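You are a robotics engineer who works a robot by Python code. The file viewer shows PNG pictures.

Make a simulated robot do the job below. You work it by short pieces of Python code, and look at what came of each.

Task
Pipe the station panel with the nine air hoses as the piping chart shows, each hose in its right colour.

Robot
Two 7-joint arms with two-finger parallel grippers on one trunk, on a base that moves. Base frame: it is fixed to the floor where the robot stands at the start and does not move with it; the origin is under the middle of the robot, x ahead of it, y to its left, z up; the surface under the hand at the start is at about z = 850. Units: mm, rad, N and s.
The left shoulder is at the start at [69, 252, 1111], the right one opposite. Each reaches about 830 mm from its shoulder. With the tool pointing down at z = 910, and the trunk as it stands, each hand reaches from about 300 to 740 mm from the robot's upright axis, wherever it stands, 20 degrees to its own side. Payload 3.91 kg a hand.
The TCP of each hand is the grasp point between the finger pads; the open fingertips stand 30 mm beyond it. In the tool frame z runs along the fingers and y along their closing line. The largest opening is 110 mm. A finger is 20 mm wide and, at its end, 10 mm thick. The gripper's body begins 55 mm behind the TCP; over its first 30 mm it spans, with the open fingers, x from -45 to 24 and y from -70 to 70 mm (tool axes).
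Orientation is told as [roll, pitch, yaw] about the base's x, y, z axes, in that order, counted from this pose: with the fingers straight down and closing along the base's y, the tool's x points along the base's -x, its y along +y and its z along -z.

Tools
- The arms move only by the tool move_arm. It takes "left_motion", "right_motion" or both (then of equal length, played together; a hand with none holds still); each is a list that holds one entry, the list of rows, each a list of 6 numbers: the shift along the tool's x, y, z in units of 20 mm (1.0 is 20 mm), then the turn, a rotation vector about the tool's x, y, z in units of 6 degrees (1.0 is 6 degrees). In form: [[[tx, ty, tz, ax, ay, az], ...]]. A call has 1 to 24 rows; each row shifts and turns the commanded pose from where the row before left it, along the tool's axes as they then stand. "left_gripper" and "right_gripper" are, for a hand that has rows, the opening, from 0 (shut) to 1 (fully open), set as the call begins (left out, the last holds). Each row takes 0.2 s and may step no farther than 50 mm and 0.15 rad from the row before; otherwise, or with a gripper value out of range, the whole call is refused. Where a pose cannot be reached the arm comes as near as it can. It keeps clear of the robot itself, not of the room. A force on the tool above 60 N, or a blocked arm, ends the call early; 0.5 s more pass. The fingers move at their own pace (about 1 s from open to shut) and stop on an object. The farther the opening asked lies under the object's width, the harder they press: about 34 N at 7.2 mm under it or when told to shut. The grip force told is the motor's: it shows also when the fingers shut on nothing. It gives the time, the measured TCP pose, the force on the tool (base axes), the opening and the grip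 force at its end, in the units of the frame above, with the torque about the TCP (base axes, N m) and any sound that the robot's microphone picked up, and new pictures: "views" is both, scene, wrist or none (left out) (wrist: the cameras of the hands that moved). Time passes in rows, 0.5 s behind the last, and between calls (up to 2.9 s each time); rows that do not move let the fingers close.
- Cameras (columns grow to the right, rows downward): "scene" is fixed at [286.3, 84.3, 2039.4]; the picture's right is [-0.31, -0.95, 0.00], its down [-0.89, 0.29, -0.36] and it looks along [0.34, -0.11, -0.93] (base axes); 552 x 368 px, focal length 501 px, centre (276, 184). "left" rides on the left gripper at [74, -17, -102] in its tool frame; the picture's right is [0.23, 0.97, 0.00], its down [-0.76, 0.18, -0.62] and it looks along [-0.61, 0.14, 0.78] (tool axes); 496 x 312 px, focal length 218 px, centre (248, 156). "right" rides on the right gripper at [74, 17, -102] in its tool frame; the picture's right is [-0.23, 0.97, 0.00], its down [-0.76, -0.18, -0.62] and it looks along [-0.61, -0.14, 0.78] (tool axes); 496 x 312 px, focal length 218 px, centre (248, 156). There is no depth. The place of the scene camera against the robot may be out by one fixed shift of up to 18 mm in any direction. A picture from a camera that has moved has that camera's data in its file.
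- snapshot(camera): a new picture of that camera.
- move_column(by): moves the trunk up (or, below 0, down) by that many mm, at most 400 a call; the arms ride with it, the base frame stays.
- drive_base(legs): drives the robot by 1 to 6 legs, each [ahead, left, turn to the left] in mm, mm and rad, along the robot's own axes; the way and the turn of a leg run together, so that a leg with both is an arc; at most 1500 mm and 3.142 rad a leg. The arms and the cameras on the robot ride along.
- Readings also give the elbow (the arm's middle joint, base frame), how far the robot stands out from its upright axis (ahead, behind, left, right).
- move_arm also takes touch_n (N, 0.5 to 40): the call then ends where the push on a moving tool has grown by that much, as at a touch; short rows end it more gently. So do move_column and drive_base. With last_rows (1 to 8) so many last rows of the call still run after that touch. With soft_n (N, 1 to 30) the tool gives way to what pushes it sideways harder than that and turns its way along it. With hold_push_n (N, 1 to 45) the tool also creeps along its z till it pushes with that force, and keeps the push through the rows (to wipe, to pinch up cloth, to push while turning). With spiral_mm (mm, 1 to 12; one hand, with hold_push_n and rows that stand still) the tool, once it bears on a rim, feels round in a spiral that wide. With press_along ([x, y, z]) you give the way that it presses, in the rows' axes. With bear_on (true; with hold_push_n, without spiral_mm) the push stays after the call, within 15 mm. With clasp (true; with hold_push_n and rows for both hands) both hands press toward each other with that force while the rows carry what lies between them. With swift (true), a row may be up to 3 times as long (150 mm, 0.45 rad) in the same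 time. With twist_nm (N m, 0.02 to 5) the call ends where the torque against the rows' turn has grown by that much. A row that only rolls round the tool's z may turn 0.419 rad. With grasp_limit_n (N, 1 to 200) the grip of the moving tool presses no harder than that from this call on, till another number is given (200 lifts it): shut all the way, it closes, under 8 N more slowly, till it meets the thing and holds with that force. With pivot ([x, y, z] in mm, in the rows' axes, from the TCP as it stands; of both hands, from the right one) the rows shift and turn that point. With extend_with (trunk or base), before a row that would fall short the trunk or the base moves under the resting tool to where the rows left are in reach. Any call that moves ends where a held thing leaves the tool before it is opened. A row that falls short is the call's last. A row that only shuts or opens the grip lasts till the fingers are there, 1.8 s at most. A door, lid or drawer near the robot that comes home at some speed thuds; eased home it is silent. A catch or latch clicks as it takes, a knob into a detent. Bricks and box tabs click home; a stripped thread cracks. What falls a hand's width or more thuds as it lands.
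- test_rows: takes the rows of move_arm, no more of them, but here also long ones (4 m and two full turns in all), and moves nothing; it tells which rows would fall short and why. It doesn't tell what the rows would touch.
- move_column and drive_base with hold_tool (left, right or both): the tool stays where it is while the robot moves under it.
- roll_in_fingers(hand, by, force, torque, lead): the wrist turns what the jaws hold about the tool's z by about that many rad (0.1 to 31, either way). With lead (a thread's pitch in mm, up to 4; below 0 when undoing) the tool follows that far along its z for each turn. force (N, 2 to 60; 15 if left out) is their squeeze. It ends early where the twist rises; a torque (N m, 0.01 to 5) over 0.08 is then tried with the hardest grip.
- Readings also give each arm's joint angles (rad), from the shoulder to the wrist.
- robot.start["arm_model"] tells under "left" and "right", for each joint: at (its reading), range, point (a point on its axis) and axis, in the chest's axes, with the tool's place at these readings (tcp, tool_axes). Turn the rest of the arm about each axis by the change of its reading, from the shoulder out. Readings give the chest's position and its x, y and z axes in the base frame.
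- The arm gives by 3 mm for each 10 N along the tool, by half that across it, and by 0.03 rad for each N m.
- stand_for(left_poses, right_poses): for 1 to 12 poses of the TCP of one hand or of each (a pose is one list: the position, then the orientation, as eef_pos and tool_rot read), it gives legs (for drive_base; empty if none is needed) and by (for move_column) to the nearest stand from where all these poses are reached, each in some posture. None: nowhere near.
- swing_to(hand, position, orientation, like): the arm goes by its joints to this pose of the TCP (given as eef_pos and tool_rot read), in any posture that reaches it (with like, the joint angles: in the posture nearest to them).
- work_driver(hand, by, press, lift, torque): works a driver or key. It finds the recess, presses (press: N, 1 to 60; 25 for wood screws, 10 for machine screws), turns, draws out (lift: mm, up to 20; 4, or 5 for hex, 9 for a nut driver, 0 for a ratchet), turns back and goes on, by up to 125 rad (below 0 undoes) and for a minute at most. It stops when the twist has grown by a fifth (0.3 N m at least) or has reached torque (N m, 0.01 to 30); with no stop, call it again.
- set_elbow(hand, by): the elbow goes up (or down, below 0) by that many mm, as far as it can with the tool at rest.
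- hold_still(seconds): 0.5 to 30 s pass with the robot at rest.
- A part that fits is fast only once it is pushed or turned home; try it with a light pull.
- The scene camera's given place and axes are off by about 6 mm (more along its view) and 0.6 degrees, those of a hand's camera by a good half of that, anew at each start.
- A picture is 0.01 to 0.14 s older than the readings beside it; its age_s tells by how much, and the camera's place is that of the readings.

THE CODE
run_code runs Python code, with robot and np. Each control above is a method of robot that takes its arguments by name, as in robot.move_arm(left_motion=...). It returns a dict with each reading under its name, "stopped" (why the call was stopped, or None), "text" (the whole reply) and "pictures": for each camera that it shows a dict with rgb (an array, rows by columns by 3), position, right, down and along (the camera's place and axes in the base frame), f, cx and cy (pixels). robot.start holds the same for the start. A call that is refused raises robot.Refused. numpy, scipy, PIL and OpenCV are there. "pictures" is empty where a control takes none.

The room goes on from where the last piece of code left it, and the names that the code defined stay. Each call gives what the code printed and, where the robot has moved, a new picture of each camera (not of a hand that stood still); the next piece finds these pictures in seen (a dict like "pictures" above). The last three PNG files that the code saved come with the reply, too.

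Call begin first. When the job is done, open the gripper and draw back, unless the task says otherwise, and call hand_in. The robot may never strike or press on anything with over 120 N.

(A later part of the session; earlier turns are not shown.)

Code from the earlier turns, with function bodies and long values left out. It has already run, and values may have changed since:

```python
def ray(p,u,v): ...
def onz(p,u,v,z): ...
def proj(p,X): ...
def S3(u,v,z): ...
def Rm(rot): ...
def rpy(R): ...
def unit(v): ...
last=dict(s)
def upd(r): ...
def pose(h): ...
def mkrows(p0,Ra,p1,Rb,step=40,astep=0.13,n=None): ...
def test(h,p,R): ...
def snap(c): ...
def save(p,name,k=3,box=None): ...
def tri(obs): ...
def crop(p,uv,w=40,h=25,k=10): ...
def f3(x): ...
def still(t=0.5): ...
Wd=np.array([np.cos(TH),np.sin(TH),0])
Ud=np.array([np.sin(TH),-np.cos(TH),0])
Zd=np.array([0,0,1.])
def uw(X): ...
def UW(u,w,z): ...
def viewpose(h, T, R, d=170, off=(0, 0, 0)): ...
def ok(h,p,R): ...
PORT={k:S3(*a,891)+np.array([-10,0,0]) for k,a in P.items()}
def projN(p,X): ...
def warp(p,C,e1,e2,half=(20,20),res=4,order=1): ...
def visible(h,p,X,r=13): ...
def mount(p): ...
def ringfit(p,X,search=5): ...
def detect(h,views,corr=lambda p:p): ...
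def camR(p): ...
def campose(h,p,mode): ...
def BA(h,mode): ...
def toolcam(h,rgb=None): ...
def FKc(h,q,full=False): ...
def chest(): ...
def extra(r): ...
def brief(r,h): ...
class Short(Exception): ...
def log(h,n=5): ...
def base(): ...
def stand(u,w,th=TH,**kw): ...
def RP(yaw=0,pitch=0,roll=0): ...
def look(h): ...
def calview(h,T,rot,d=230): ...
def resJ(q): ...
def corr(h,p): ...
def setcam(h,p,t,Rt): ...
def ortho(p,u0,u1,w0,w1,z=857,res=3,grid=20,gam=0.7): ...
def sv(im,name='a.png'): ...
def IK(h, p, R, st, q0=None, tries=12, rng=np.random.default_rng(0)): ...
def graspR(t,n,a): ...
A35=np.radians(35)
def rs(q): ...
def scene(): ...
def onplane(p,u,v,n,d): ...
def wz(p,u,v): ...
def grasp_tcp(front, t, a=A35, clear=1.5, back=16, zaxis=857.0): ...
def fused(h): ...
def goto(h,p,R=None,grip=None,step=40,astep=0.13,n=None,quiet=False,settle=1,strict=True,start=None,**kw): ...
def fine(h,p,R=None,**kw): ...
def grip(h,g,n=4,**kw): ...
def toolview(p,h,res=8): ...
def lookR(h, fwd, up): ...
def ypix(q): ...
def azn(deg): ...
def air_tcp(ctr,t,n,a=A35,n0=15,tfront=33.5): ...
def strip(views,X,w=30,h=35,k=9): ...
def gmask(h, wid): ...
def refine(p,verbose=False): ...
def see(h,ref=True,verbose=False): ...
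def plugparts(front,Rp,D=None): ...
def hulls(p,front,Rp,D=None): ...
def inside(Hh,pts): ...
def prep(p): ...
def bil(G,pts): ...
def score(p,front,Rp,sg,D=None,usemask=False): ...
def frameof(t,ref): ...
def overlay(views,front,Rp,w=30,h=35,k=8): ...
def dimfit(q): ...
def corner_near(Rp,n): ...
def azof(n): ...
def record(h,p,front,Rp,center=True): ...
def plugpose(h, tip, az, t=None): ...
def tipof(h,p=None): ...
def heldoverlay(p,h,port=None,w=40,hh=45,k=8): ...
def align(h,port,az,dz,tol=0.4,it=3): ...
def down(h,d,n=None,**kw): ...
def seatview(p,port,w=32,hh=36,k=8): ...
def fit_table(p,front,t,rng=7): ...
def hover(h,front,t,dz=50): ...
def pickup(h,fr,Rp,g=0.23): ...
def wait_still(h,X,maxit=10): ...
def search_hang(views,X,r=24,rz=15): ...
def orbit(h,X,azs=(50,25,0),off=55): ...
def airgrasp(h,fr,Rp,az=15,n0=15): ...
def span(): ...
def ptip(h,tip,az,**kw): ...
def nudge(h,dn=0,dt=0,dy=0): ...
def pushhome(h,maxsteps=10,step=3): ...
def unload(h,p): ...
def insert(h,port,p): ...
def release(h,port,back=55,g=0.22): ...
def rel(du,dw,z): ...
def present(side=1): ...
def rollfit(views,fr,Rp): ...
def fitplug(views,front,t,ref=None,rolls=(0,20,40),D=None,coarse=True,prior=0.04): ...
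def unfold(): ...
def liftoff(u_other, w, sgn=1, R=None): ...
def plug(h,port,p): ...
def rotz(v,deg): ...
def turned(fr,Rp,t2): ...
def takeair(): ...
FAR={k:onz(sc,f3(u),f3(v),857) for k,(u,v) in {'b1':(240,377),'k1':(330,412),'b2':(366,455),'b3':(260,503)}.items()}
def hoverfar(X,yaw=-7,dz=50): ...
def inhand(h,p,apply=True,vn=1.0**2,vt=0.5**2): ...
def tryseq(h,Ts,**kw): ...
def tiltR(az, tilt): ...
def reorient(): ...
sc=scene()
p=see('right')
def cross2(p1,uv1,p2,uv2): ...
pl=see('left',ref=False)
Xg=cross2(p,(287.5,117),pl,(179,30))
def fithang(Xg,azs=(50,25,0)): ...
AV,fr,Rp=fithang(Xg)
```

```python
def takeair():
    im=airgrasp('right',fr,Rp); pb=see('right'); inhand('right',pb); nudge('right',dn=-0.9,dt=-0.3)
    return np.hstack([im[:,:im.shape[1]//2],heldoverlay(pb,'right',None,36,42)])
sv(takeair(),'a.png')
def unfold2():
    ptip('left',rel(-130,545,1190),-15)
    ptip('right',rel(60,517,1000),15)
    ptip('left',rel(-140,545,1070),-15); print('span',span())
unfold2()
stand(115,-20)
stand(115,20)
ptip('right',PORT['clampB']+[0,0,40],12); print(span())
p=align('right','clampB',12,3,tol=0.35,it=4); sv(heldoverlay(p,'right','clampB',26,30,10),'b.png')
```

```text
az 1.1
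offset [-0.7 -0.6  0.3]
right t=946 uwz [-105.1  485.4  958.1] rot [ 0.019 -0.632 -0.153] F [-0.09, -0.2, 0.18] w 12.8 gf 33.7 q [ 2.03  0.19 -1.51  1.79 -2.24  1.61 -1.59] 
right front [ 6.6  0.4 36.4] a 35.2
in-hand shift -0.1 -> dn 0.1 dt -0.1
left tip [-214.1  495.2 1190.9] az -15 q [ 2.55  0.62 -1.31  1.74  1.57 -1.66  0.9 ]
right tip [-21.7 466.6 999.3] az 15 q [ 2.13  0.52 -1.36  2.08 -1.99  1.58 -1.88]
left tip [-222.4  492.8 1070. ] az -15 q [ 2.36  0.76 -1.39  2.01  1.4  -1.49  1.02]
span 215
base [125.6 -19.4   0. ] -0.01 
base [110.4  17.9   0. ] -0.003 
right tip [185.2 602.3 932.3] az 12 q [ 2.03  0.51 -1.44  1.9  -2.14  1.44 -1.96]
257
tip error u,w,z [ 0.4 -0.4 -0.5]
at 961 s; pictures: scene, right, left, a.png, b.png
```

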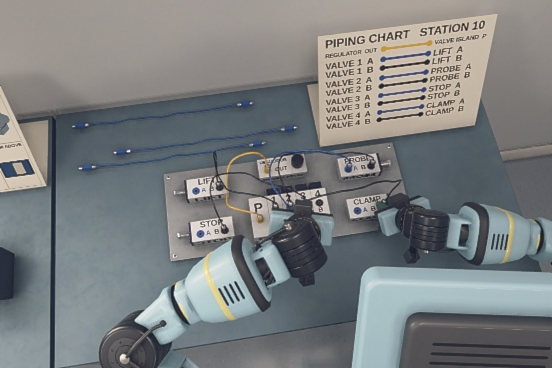

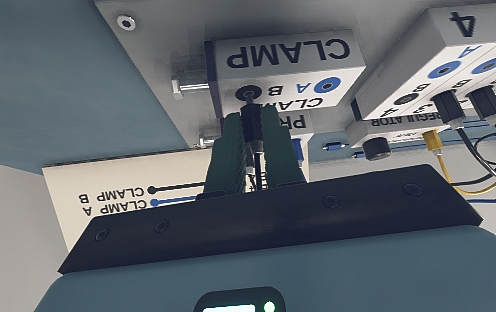

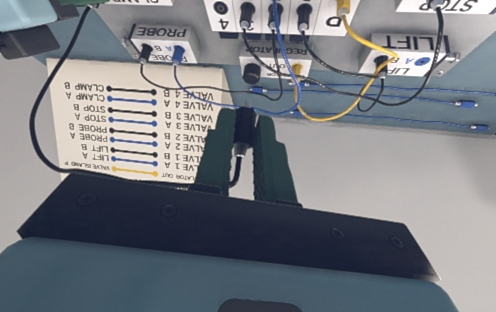

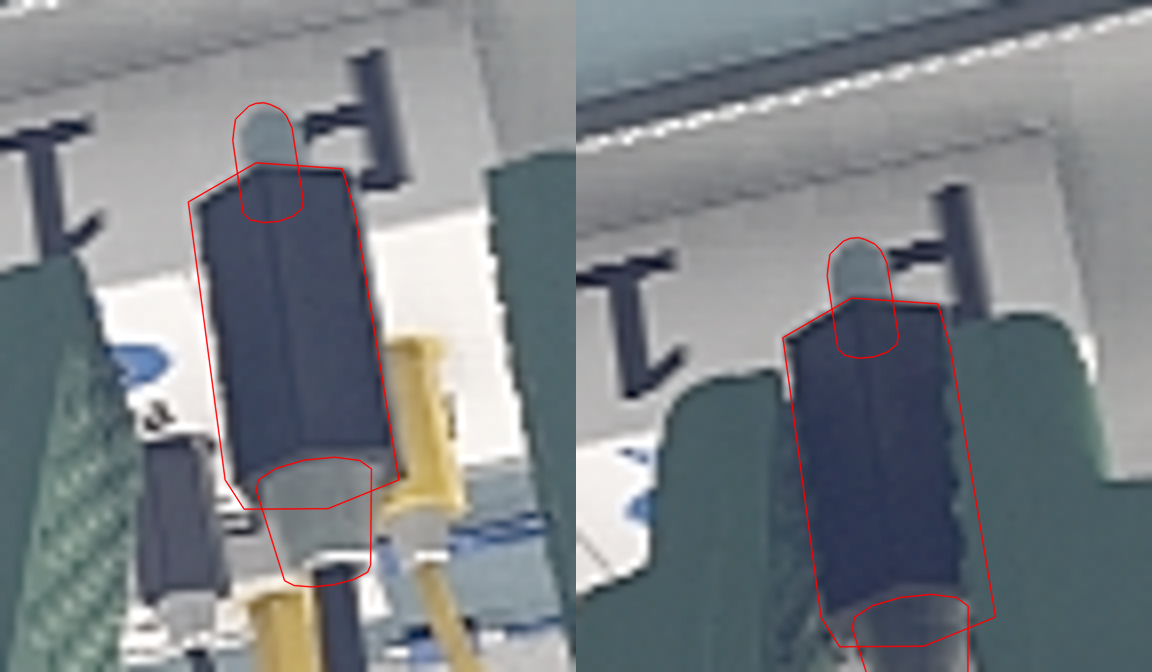

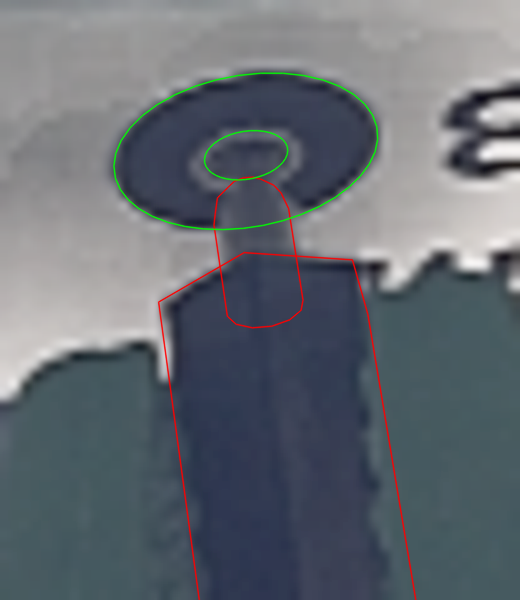

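```python
a=plug('right','clampB',p); sv(a)
goto('right',UW(240,500,1000),step=20,settle=0,quiet=True)
goto('right',rel(350,450,1060),step=35,quiet=True)
ptip('left',UW(45,560,1000),12)
ptip('left',PORT['4B']-Wd*20+[0,0,45],12)
p=align('left','4B',12,3,tol=0.35,it=4); sv(heldoverlay(p,'left','4B',26,30,10),'b.png')
```

```text
d 5.228160575128186 tip [183.9 601.7 890.6] F [ 0.2 -0.6  2.7] w 12.8 []
  d 3 tip [183.9 601.6 888.9] F [-1.2 -0.6  5.5] w 12.8 []
  d 3 tip [183.9 601.6 888.1] F [ 1.2 -1.   7.6] w 12.8 []
  d 3 tip [183.8 601.8 886.9] F [-0.  -0.3 11.6] w 12.8 []
  d 3 tip [183.9 601.5 883. ] F [ 0.3 -0.3  9. ] w 12.8 ['heard: snap']
  d 3 tip [183.9 601.6 882.9] F [ 1.2 -1.2 13.7] w 12.8 []
  d -5.0445 tip [183.8 601.8 882.8] F [-0.   1.5  4.9] w 12.8 []
  d -1.0800000000000003 tip [183.8 601.8 882.8] F [-0.3  1.6  3.4] w 12.8 []
clampB snap
left tip [ 44.1 559.6 999.8] az 12 q [ 2.3   0.4  -1.54  1.94  1.2  -1.7   1.71]
left tip [ 38.1 615.9 936.5] az 12 q [ 2.17  0.38 -1.63  1.77  1.05 -1.56  1.62]
tip error u,w,z [ 0.1 -0.1 -0.9]
at 986 s; pictures: scene, right, left, a.png, b.png
```

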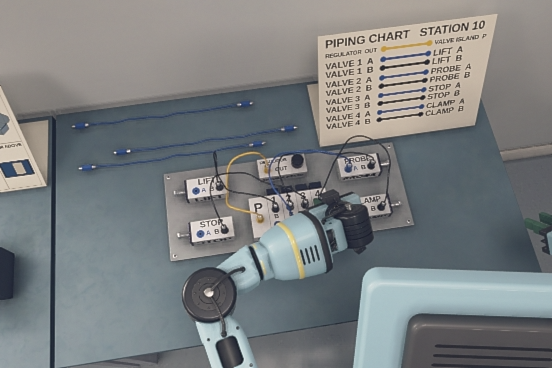

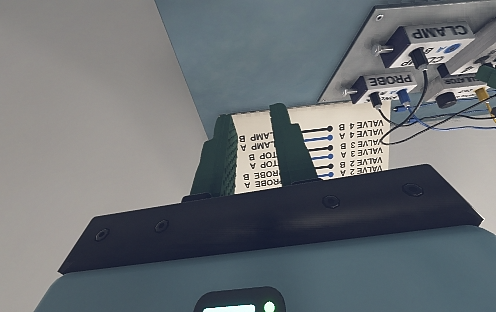

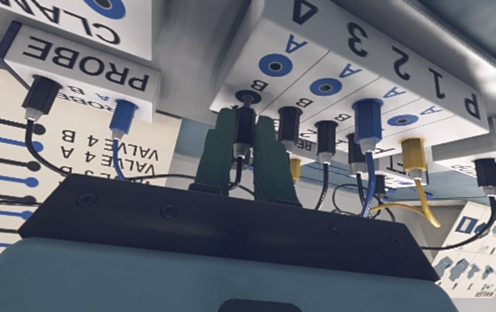

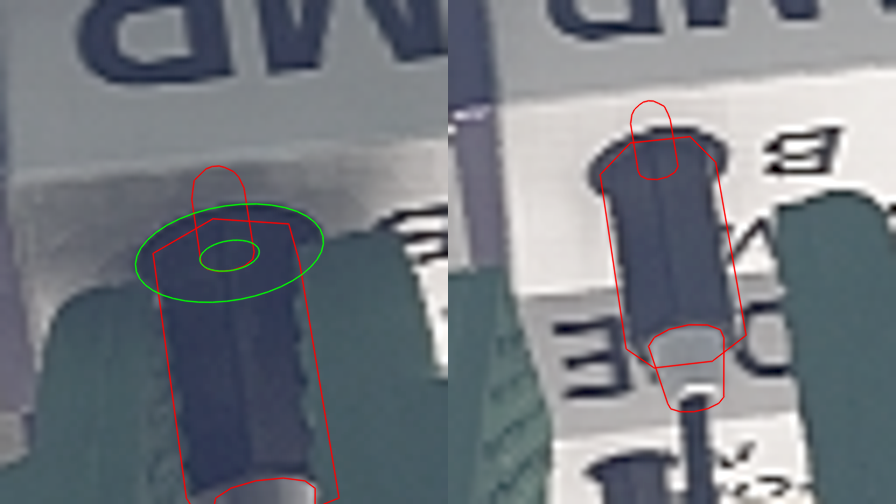

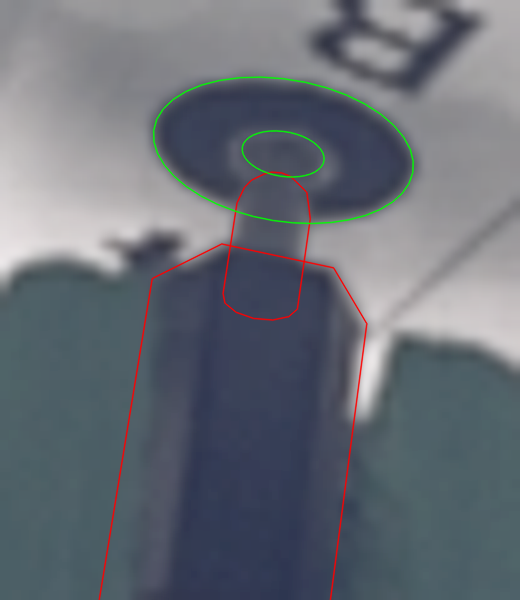

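```python
a=plug('left','4B',p); sv(a)
goto('left',UW(60,490,1000),step=10,quiet=True,touch_n=3)
goto('left',rel(-380,450,1080),step=35,quiet=True)
still(2); save(scene(),'b.png',5,(160,120,420,280))
```

```text
d 4.767665209167717 tip [ 38.3 637.9 891.2] F [-0.3 -0.2  0.7] w 14.8 []
  d 3 tip [ 38.3 637.8 889.3] F [-0.2  2.4  4.2] w 14.8 []
  d 3 tip [ 38.4 637.8 887.9] F [-1.2  0.2  7.4] w 14.8 []
  d 3 tip [ 38.4 637.7 886.7] F [-1.7 -0.4 10.8] w 14.8 []
  d 3 tip [ 38.4 637.8 882.5] F [-1.1 -0.8  9.8] w 14.8 ['heard: snap']
  d 3 tip [ 38.6 637.6 882.6] F [-1.8 -0.6 14.1] w 14.8 []
  d -5.2245 tip [ 38.5 637.7 882.5] F [-0.4 -0.2  5.5] w 14.8 []
  d -1.332 tip [ 38.6 637.6 882.6] F [-0.3 -0.3  4.2] w 14.8 []
  d -0.7605000000000002 tip [ 38.6 637.7 882.5] F [0.2 2.7 2.9] w 14.8 []
4B snap
at 1012 s; pictures: scene, left, a.png, b.png
```

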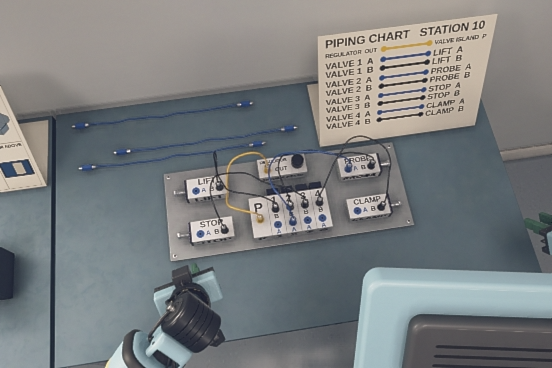

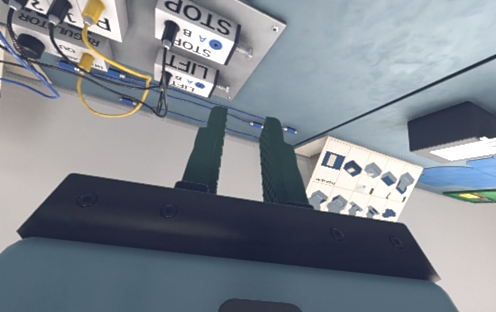

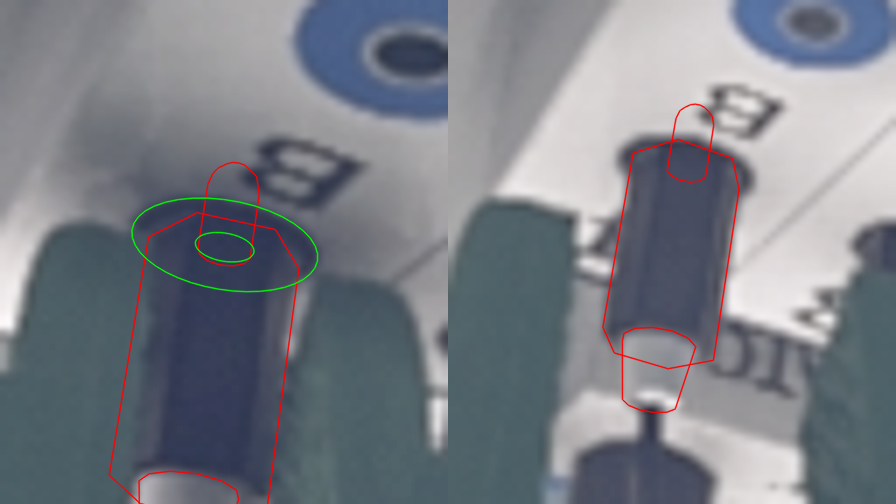

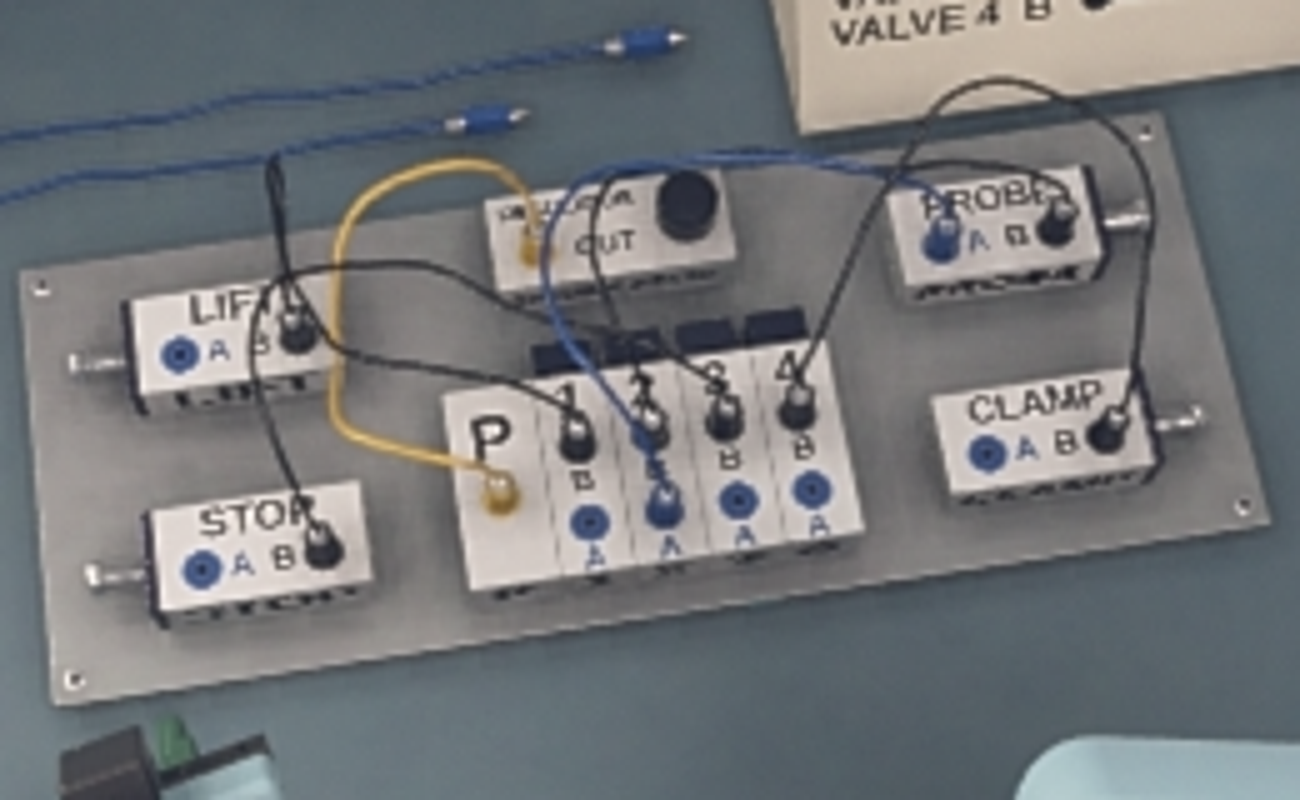

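```python
goto('right',rel(450,330,1080),graspR(-Zd,azn(-10),A35),quiet=True)
goto('left',rel(-400,450,1080),graspR(-Zd,azn(-10),A35),quiet=True)
stand(-90,0); stand(-90,235)
p,fr,Rp=hoverfar(FAR['b2']+UW(4,-1,0),yaw=-5); sv(overlay([p],fr,Rp,40,40)); print(uw(np.array(last['left_elbow'])))
```

```text
base [-83.1   2.1   0. ] -0.003 
base [-93.4 229.5   0. ] -0.017 
left t=1024 uwz [-479.5  738.3 1031.2] rot [-2.000e-03  5.260e-01 -2.351e+00] F [0.4, 0.7, 0.1] w 55.8 gf 0.2 q [ 2.22  1.12 -1.48  2.01  1.2  -1.87 -1.39] 
left t=1026 uwz [-414.3  863.3  966. ] rot [ 0.     0.956 -1.814] F [-0.2, 0.1, -0.2] w 55.8 gf 0.1 q [ 2.28  0.4  -2.05  1.25  1.15 -1.9  -0.89] 
left t=1026 uwz [-412.8  863.6  925.7] rot [ 0.     0.956 -1.816] F [0.3, 0.0, -0.7] w 55.8 gf 0.1 q [ 2.2   0.39 -2.05  1.23  1.12 -1.86 -0.85] 
table fit [-449.9  866.3  857. ] dir [-100.    0.    0.] score 4.36
[-439.6  625.6 1133.6]
at 1027 s; pictures: scene, right, left, a.png
```

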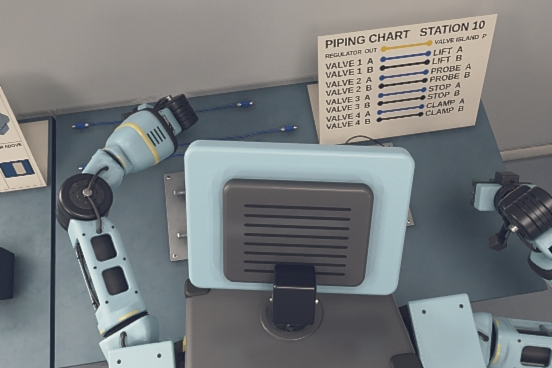

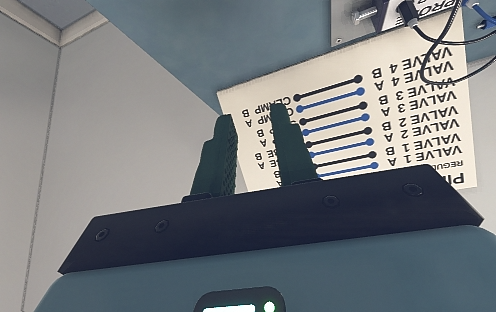

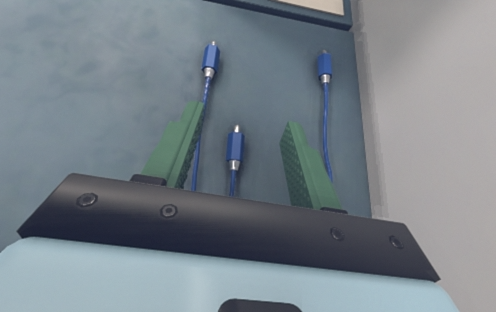

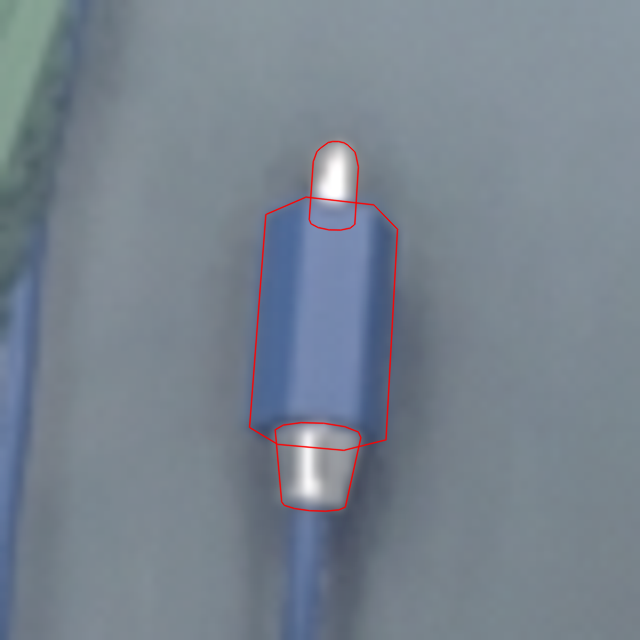

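```python
fr2,Rp2=turned(fr,Rp,rotz(-Ud,-4))
a=pickup('left',fr2,Rp2,g=0.25); inhand('left',see('left'),vn=0.6**2,vt=0.7**2); sv(np.hstack([a,heldoverlay(see('left'),'left',None,36,40)]))
assert 13.5<last['left_gripper_width']<15.5 or 12<last['left_gripper_width']<13.2
def farlift():
    t0,_=fused('left')
    tryseq('left',[(t0+UW(-25,0,110),graspR(rotz(-Ud,-20),-Zd,A35)),(rel(-402,635,1130),graspR(rotz(-Ud,-22),-Zd,A35))],step=20,quiet=True)
    Rf=graspR(rotz(-Ud,-40),-Zd,A35)
    tryseq('left',[(rel(-412,635,1250),Rf),(rel(-417,605,1330),Rf),(rel(-417,575,1380),Rf)],step=12,astep=0.08,quiet=True)
farlift()
```

```text
left t=1031 uwz [-414.5  863.7  876.9] rot [-1.000e-03  9.640e-01 -1.796e+00] F [-1.84, 1.13, 4.42] w 14.7 gf 33.9 q [ 2.12  0.35 -2.09  1.15  1.11 -1.8  -0.81] 
offset from plan [ 0.7 -1.6 -0.4]
left front [ 3.8  0.2 39. ] a 34.8
left t=1033 uwz [-416.7  864.7  908.6] rot [ 1.000e-03  9.580e-01 -1.797e+00] F [1.0, 0.8, -0.1] w 14.7 gf 34.7 q [ 2.18  0.38 -2.06  1.2   1.12 -1.84 -0.84] 
in-hand shift -0.5 -> dn 0.2 dt -0.5
at 1044 s; pictures: scene, left, a.png
```

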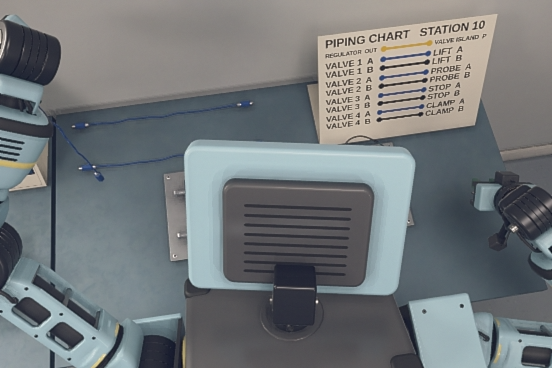

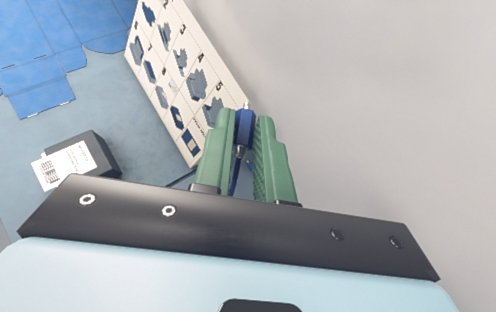

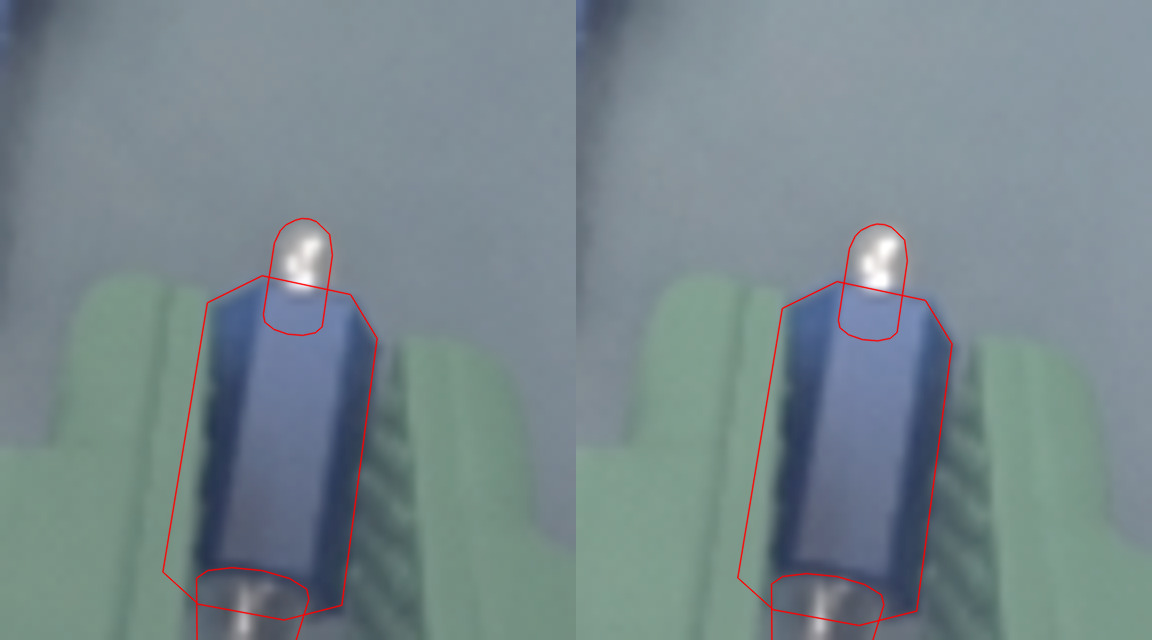

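```python
def presentfar():
    tryseq('left',[(rel(-400,560,1370),graspR(rotz(-Ud,-15),Wd-Zd,A35)),(rel(-340,560,1350),graspR(-Ud,Wd,A35)),(rel(-250,550,1330),graspR(-Ud-Zd,Wd,A35)),(rel(-130,530,1320),graspR(-Zd-0.25*Ud,azn(-15),A35)),(rel(-70,530,1325),graspR(-Zd-0.25*Ud,azn(-15),A35))],step=9,astep=0.07,quiet=True)
    tryseq('right',[(rel(330,480,1060),graspR(-Zd,azn(10),A35)),(rel(120,460,1030),graspR(-Zd,azn(45),A35))],grip=1,quiet=True)
    still(10)
    return fithang(fused('left')[0]+UW(46,22,-382))
stand(-95,-70)
AV,fr,Rp=presentfar(); sv(overlay(AV,fr,Rp,26,35))
```

```text
base [-92.5 -65.8   0. ] 0.009 
still after 1 [3.7 6.4]
hang fit [-117.5  484.1  931.6] [  -1.1    1.5 -100. ] score 6.39 vs guess [-0.4 -0.6  0.9]
at 1092 s; pictures: scene, right, left, a.png
```

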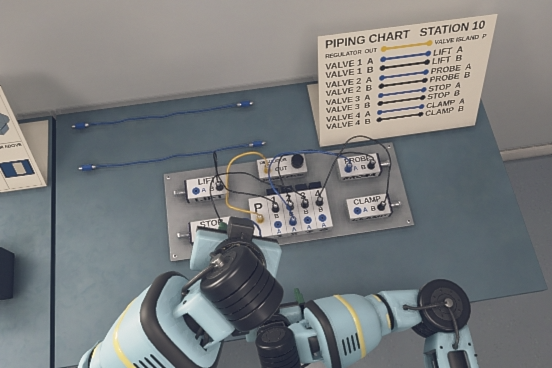

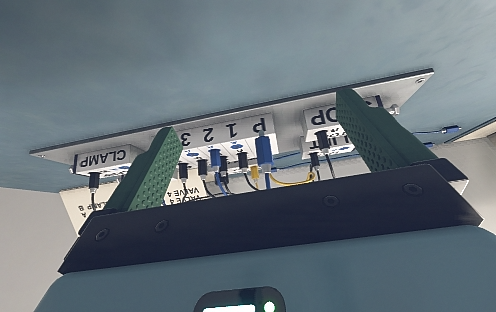

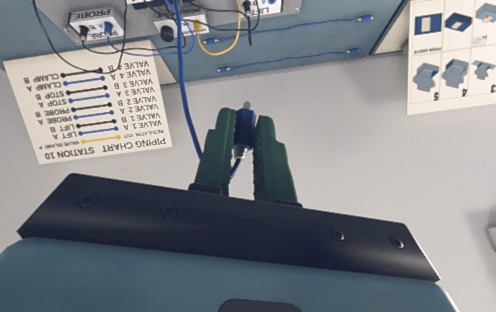

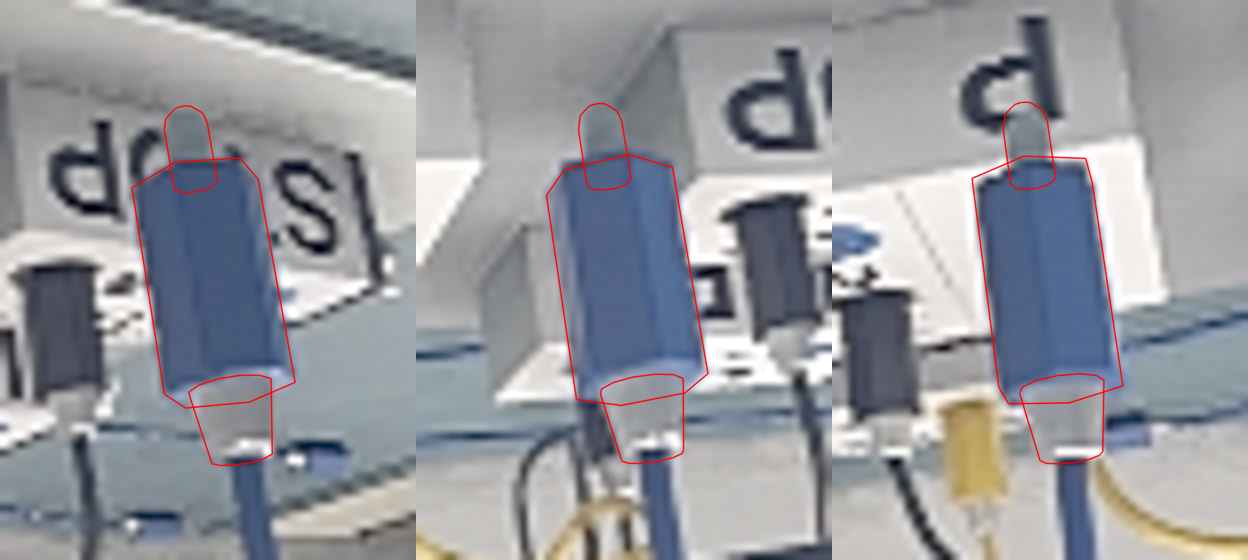

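```python
sv(takeair(),'a.png')
unfold2()
stand(-130,-20); stand(-130,5)
print(uw(tipof('left')),uw(tipof('right')))
ptip('left',UW(-250,545,1050),-20)
ptip('right',PORT['1A']-Wd*35+[0,0,40],0); print(span())
ptip('right',PORT['1A']-Wd*3+[0,0,14],0,step=10)
p=align('right','1A',0,3,tol=0.35,it=4); sv(heldoverlay(p,'right','1A',26,30,10),'b.png')
```

```text
az 0.1
offset [0.3 0.  1.5]
right t=1096 uwz [-117.   469.5  966.7] rot [ 0.017 -0.625 -0.169] F [0.02, 0.19, 0.04] w 12.9 gf 33.9 q [ 2.    0.19 -1.46  1.78 -2.25  1.66 -1.61] 
right front [ 7.8  0.4 37.2] a 34.9
in-hand shift -1.3 -> dn 1.5 dt -0.7
left tip [-222.7  479.9 1191.1] az -15 q [ 2.52  0.6  -1.28  1.72  1.56 -1.66  0.89]
right tip [-33.6 450.2 998.4] az 15 q [ 2.09  0.52 -1.31  2.08 -2.02  1.62 -1.9 ]
left tip [-229.8  478.7 1068.6] az -15 q [ 2.31  0.72 -1.36  2.    1.37 -1.5   1.02]
span 210
base [-130.   -22.4    0. ] 0.008 
base [-128.2    6.3    0. ] 0.004 
[-267.8  551.6 1068.5] [-72.3 523.5 998.8]
left tip [-249.4  544.1 1050.3] az -20 q [ 2.27  0.71 -1.37  2.04  1.35 -1.46  0.98]
right tip [-71.2 564.  932.7] az 0 q [ 2.    0.43 -1.43  1.93 -2.2   1.63 -1.7 ]
215
right tip [-67.7 595.6 905.8] az 0 q [ 1.96  0.42 -1.46  1.82 -2.26  1.54 -1.76]
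tip error u,w,z [-0.2 -0.2  0.3]
at 1110 s; pictures: scene, right, left, a.png, b.png
```

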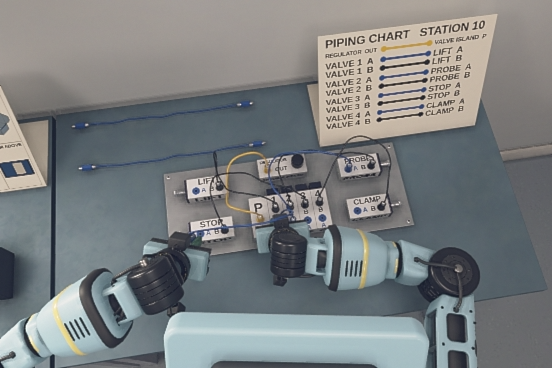

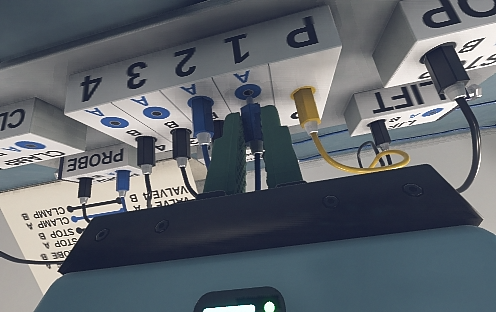

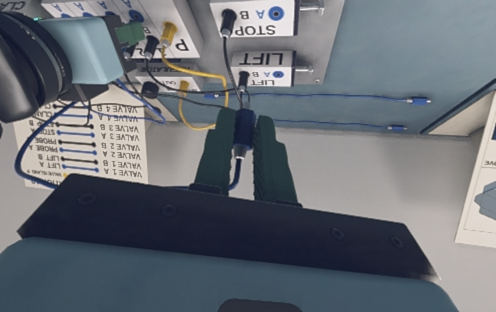

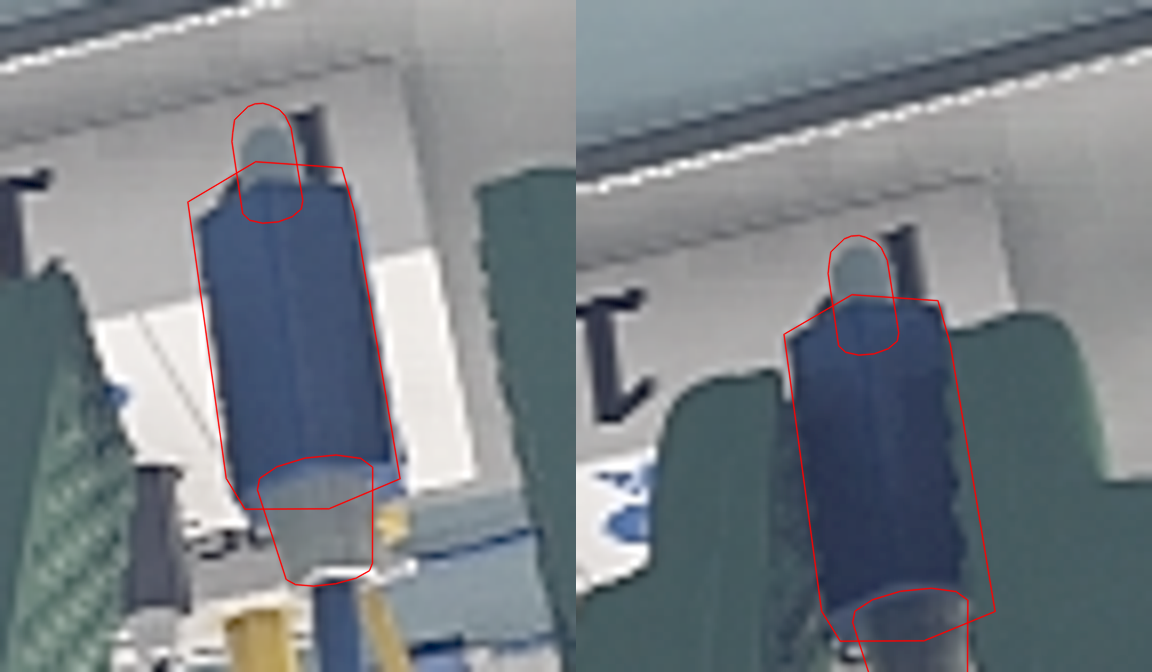

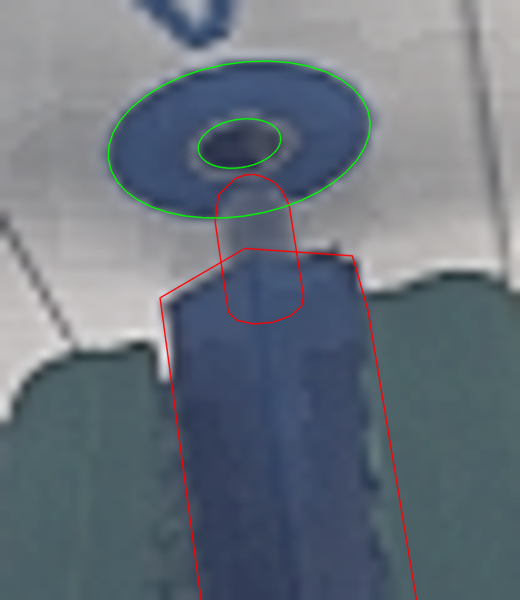

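```python
a=plug('right','1A',p); sv(a)
goto('right',UW(-50,480,990),step=10,quiet=True,touch_n=3)
goto('right',rel(330,450,1060),step=35,quiet=True)
tryseq('right',[(rel(150,470,1050),graspR(-Zd,azn(35),A35))],quiet=True)
save(see('right'),'b.png',2.5)
```

```text
d 5.962711934339495 tip [-69.4 598.3 890.2] F [ 2.2 -2.6  2.8] w 12.9 []
  d 3 tip [-69.3 598.3 888.7] F [ 2.9 -1.   5.7] w 12.9 []
  d 3 tip [-69.4 598.1 887.3] F [ 2.5 -1.3  7.8] w 12.9 []
  d 3 tip [-69.2 598.6 886.2] F [ 2.2 -1.2 11.1] w 12.9 []
  d 3 tip [-69.2 598.5 882. ] F [ 1.5 -0.6  9.2] w 12.9 ['heard: snap']
  d 3 tip [-69.2 598.6 881.9] F [ 1.9 -1.  13.8] w 12.9 []
  d -5.067 tip [-69.4 598.2 882.1] F [ 0.8 -0.5  5. ] w 12.9 []
  d -1.1205 tip [-69.3 598.4 882.1] F [ 0.4 -1.   3.4] w 12.9 []
1A snap
at 1132 s; pictures: scene, right, a.png, b.png
```

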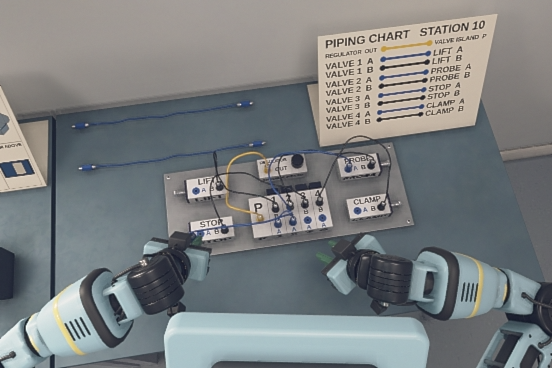

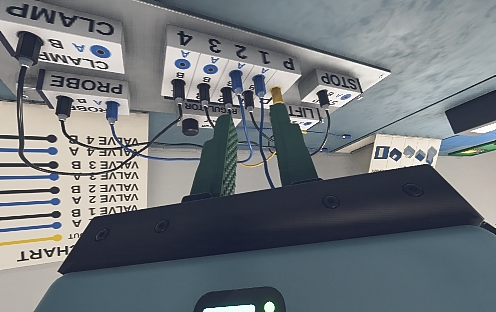

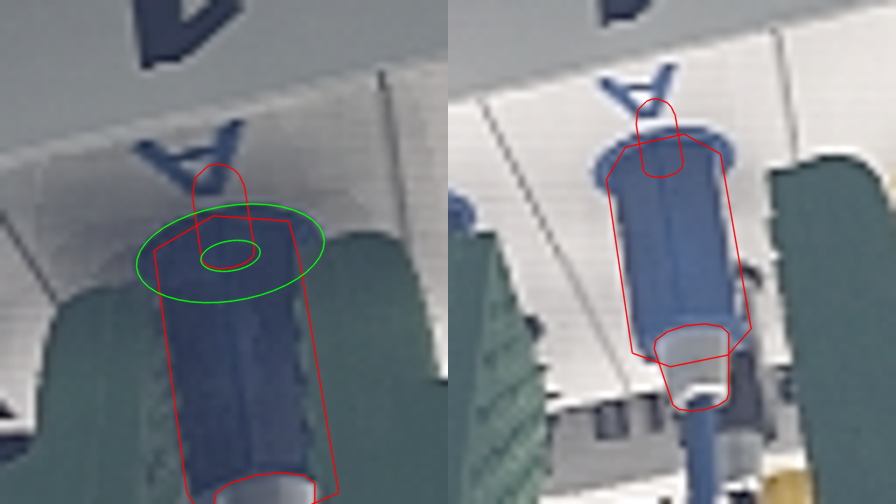

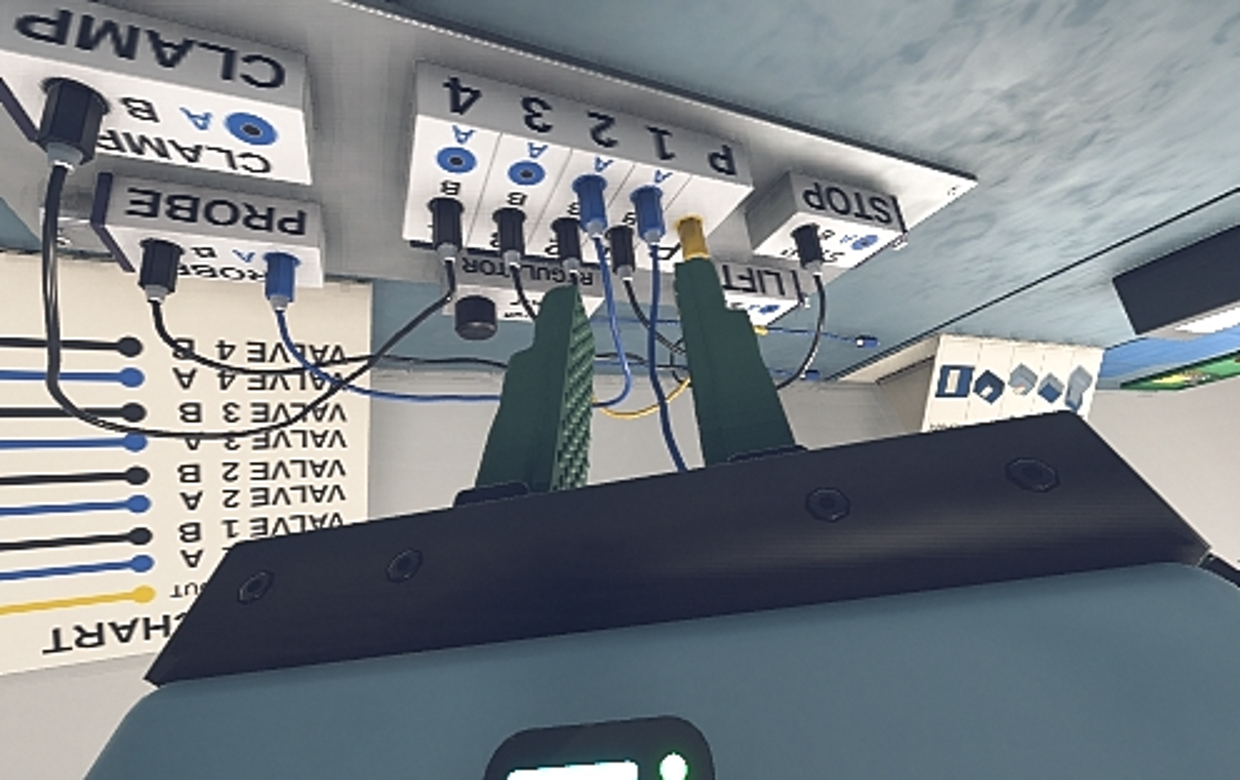

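```python
def gtip(h,tip,az,**kw):
    r=ptip(h,tip,az,step=10,astep=0.06,touch_n=3,**kw)
    if r['stopped']: raise Short('touch')
gtip('left',UW(-265,620,1050),-45)
gtip('left',UW(-275,700,1020),-62)
gtip('left',UW(-272,708,935),-62)
save(scene(),'a.png',5,(140,120,340,270)); 
gtip('left',PORT['liftA']+[0,0,10],-62)
p=align('left','liftA',-62,3,tol=0.35,it=4); sv(heldoverlay(p,'left','liftA',26,30,10),'b.png')
```

```text
left tip [-265.3  620.2 1048.1] az -45 q [ 2.18  0.71 -1.33  1.65  1.58 -1.28  0.17]
left tip [-275.3  700.4 1020. ] az -62 q [ 2.1   0.5  -1.26  1.09  1.73 -1.34 -0.5 ]
left tip [-271.8  708.2  935.1] az -62 q [ 1.98  0.52 -1.31  1.1   1.72 -1.2  -0.56]
left tip [-255.1  714.9  902.5] az -62 q [ 1.93  0.46 -1.31  1.06  1.68 -1.15 -0.57]
tip error u,w,z [ 0.8  1.  -0. ]
at 1148 s; pictures: scene, left, a.png, b.png
```

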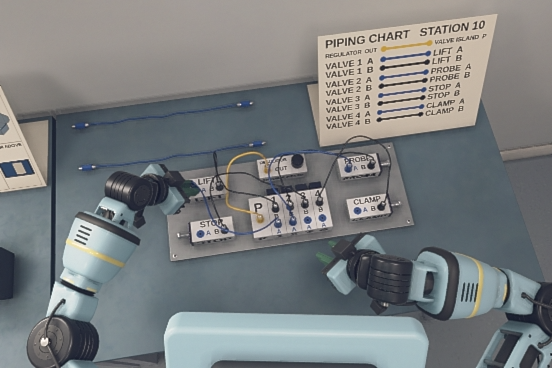

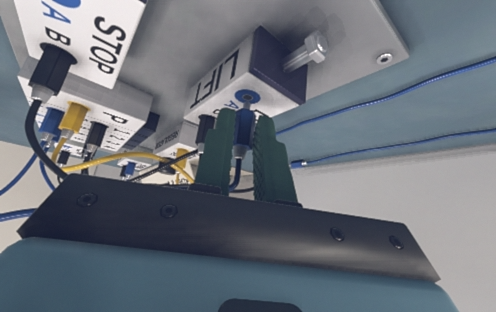

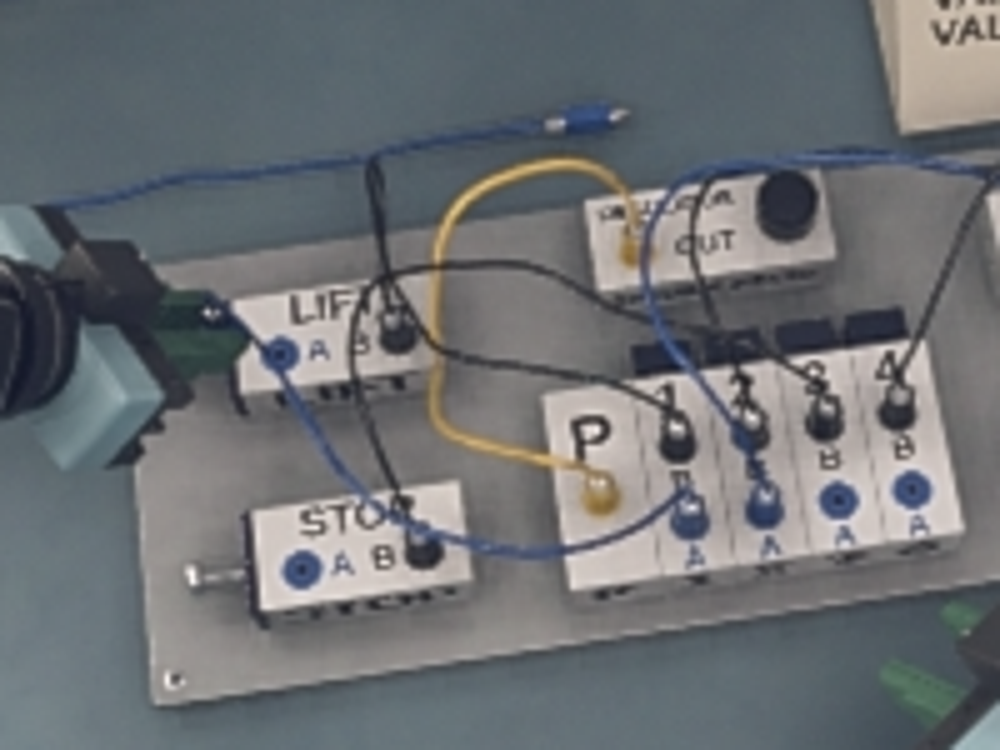

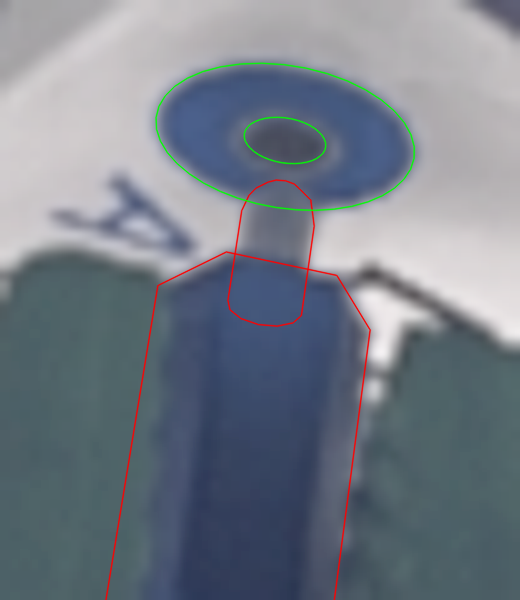

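```python
p=align('left','liftA',-62,3,tol=0.5,it=2)
a=plug('left','liftA',p); sv(a)
goto('left',UW(-400,640,1020),step=10,quiet=True,touch_n=3)
goto('left',rel(-400,470,1080),graspR(-Zd,azn(-10),A35),step=30,quiet=True)
still(2); save(scene(),'b.png',5,(160,120,420,280)); save(see('left'),'c.png',2)
```

```text
tip error u,w,z [ 0.2 -0.   0.5]
  d 6.172452234470597 tip [-253.5  715.   890.3] F [0.1 3.1 2.1] w 14.7 []
  d 3 tip [-253.9  714.8  888.8] F [0.7 0.7 4.3] w 14.7 []
  d 3 tip [-254.1  714.8  887.3] F [1.2 2.4 6.3] w 14.7 []
  d 3 tip [-253.2  715.1  886.9] F [0.2 1.7 9.6] w 14.7 []
  d 3 tip [-254.4  715.6  883.4] F [-0.5  1.4  9.2] w 14.7 ['heard: snap']
  d 3 tip [-253.2  715.2  882.1] F [-0.8  1.6 10. ] w 14.7 []
  d 3 tip [-253.7  715.4  881.9] F [-1.7  1.5 14.6] w 14.7 []
  d -5.436 tip [-254.2  715.7  881.7] F [-0.3  2.4  7. ] w 14.7 []
  d -2.007 tip [-253.9  715.6  881.7] F [1.6 2.4 4. ] w 14.7 []
  d -0.6839999999999998 tip [-254.1  715.4  882.2] F [1.4 2.6 2.8] w 14.7 []
liftA snap
at 1176 s; pictures: scene, left, a.png, b.png, c.png
```

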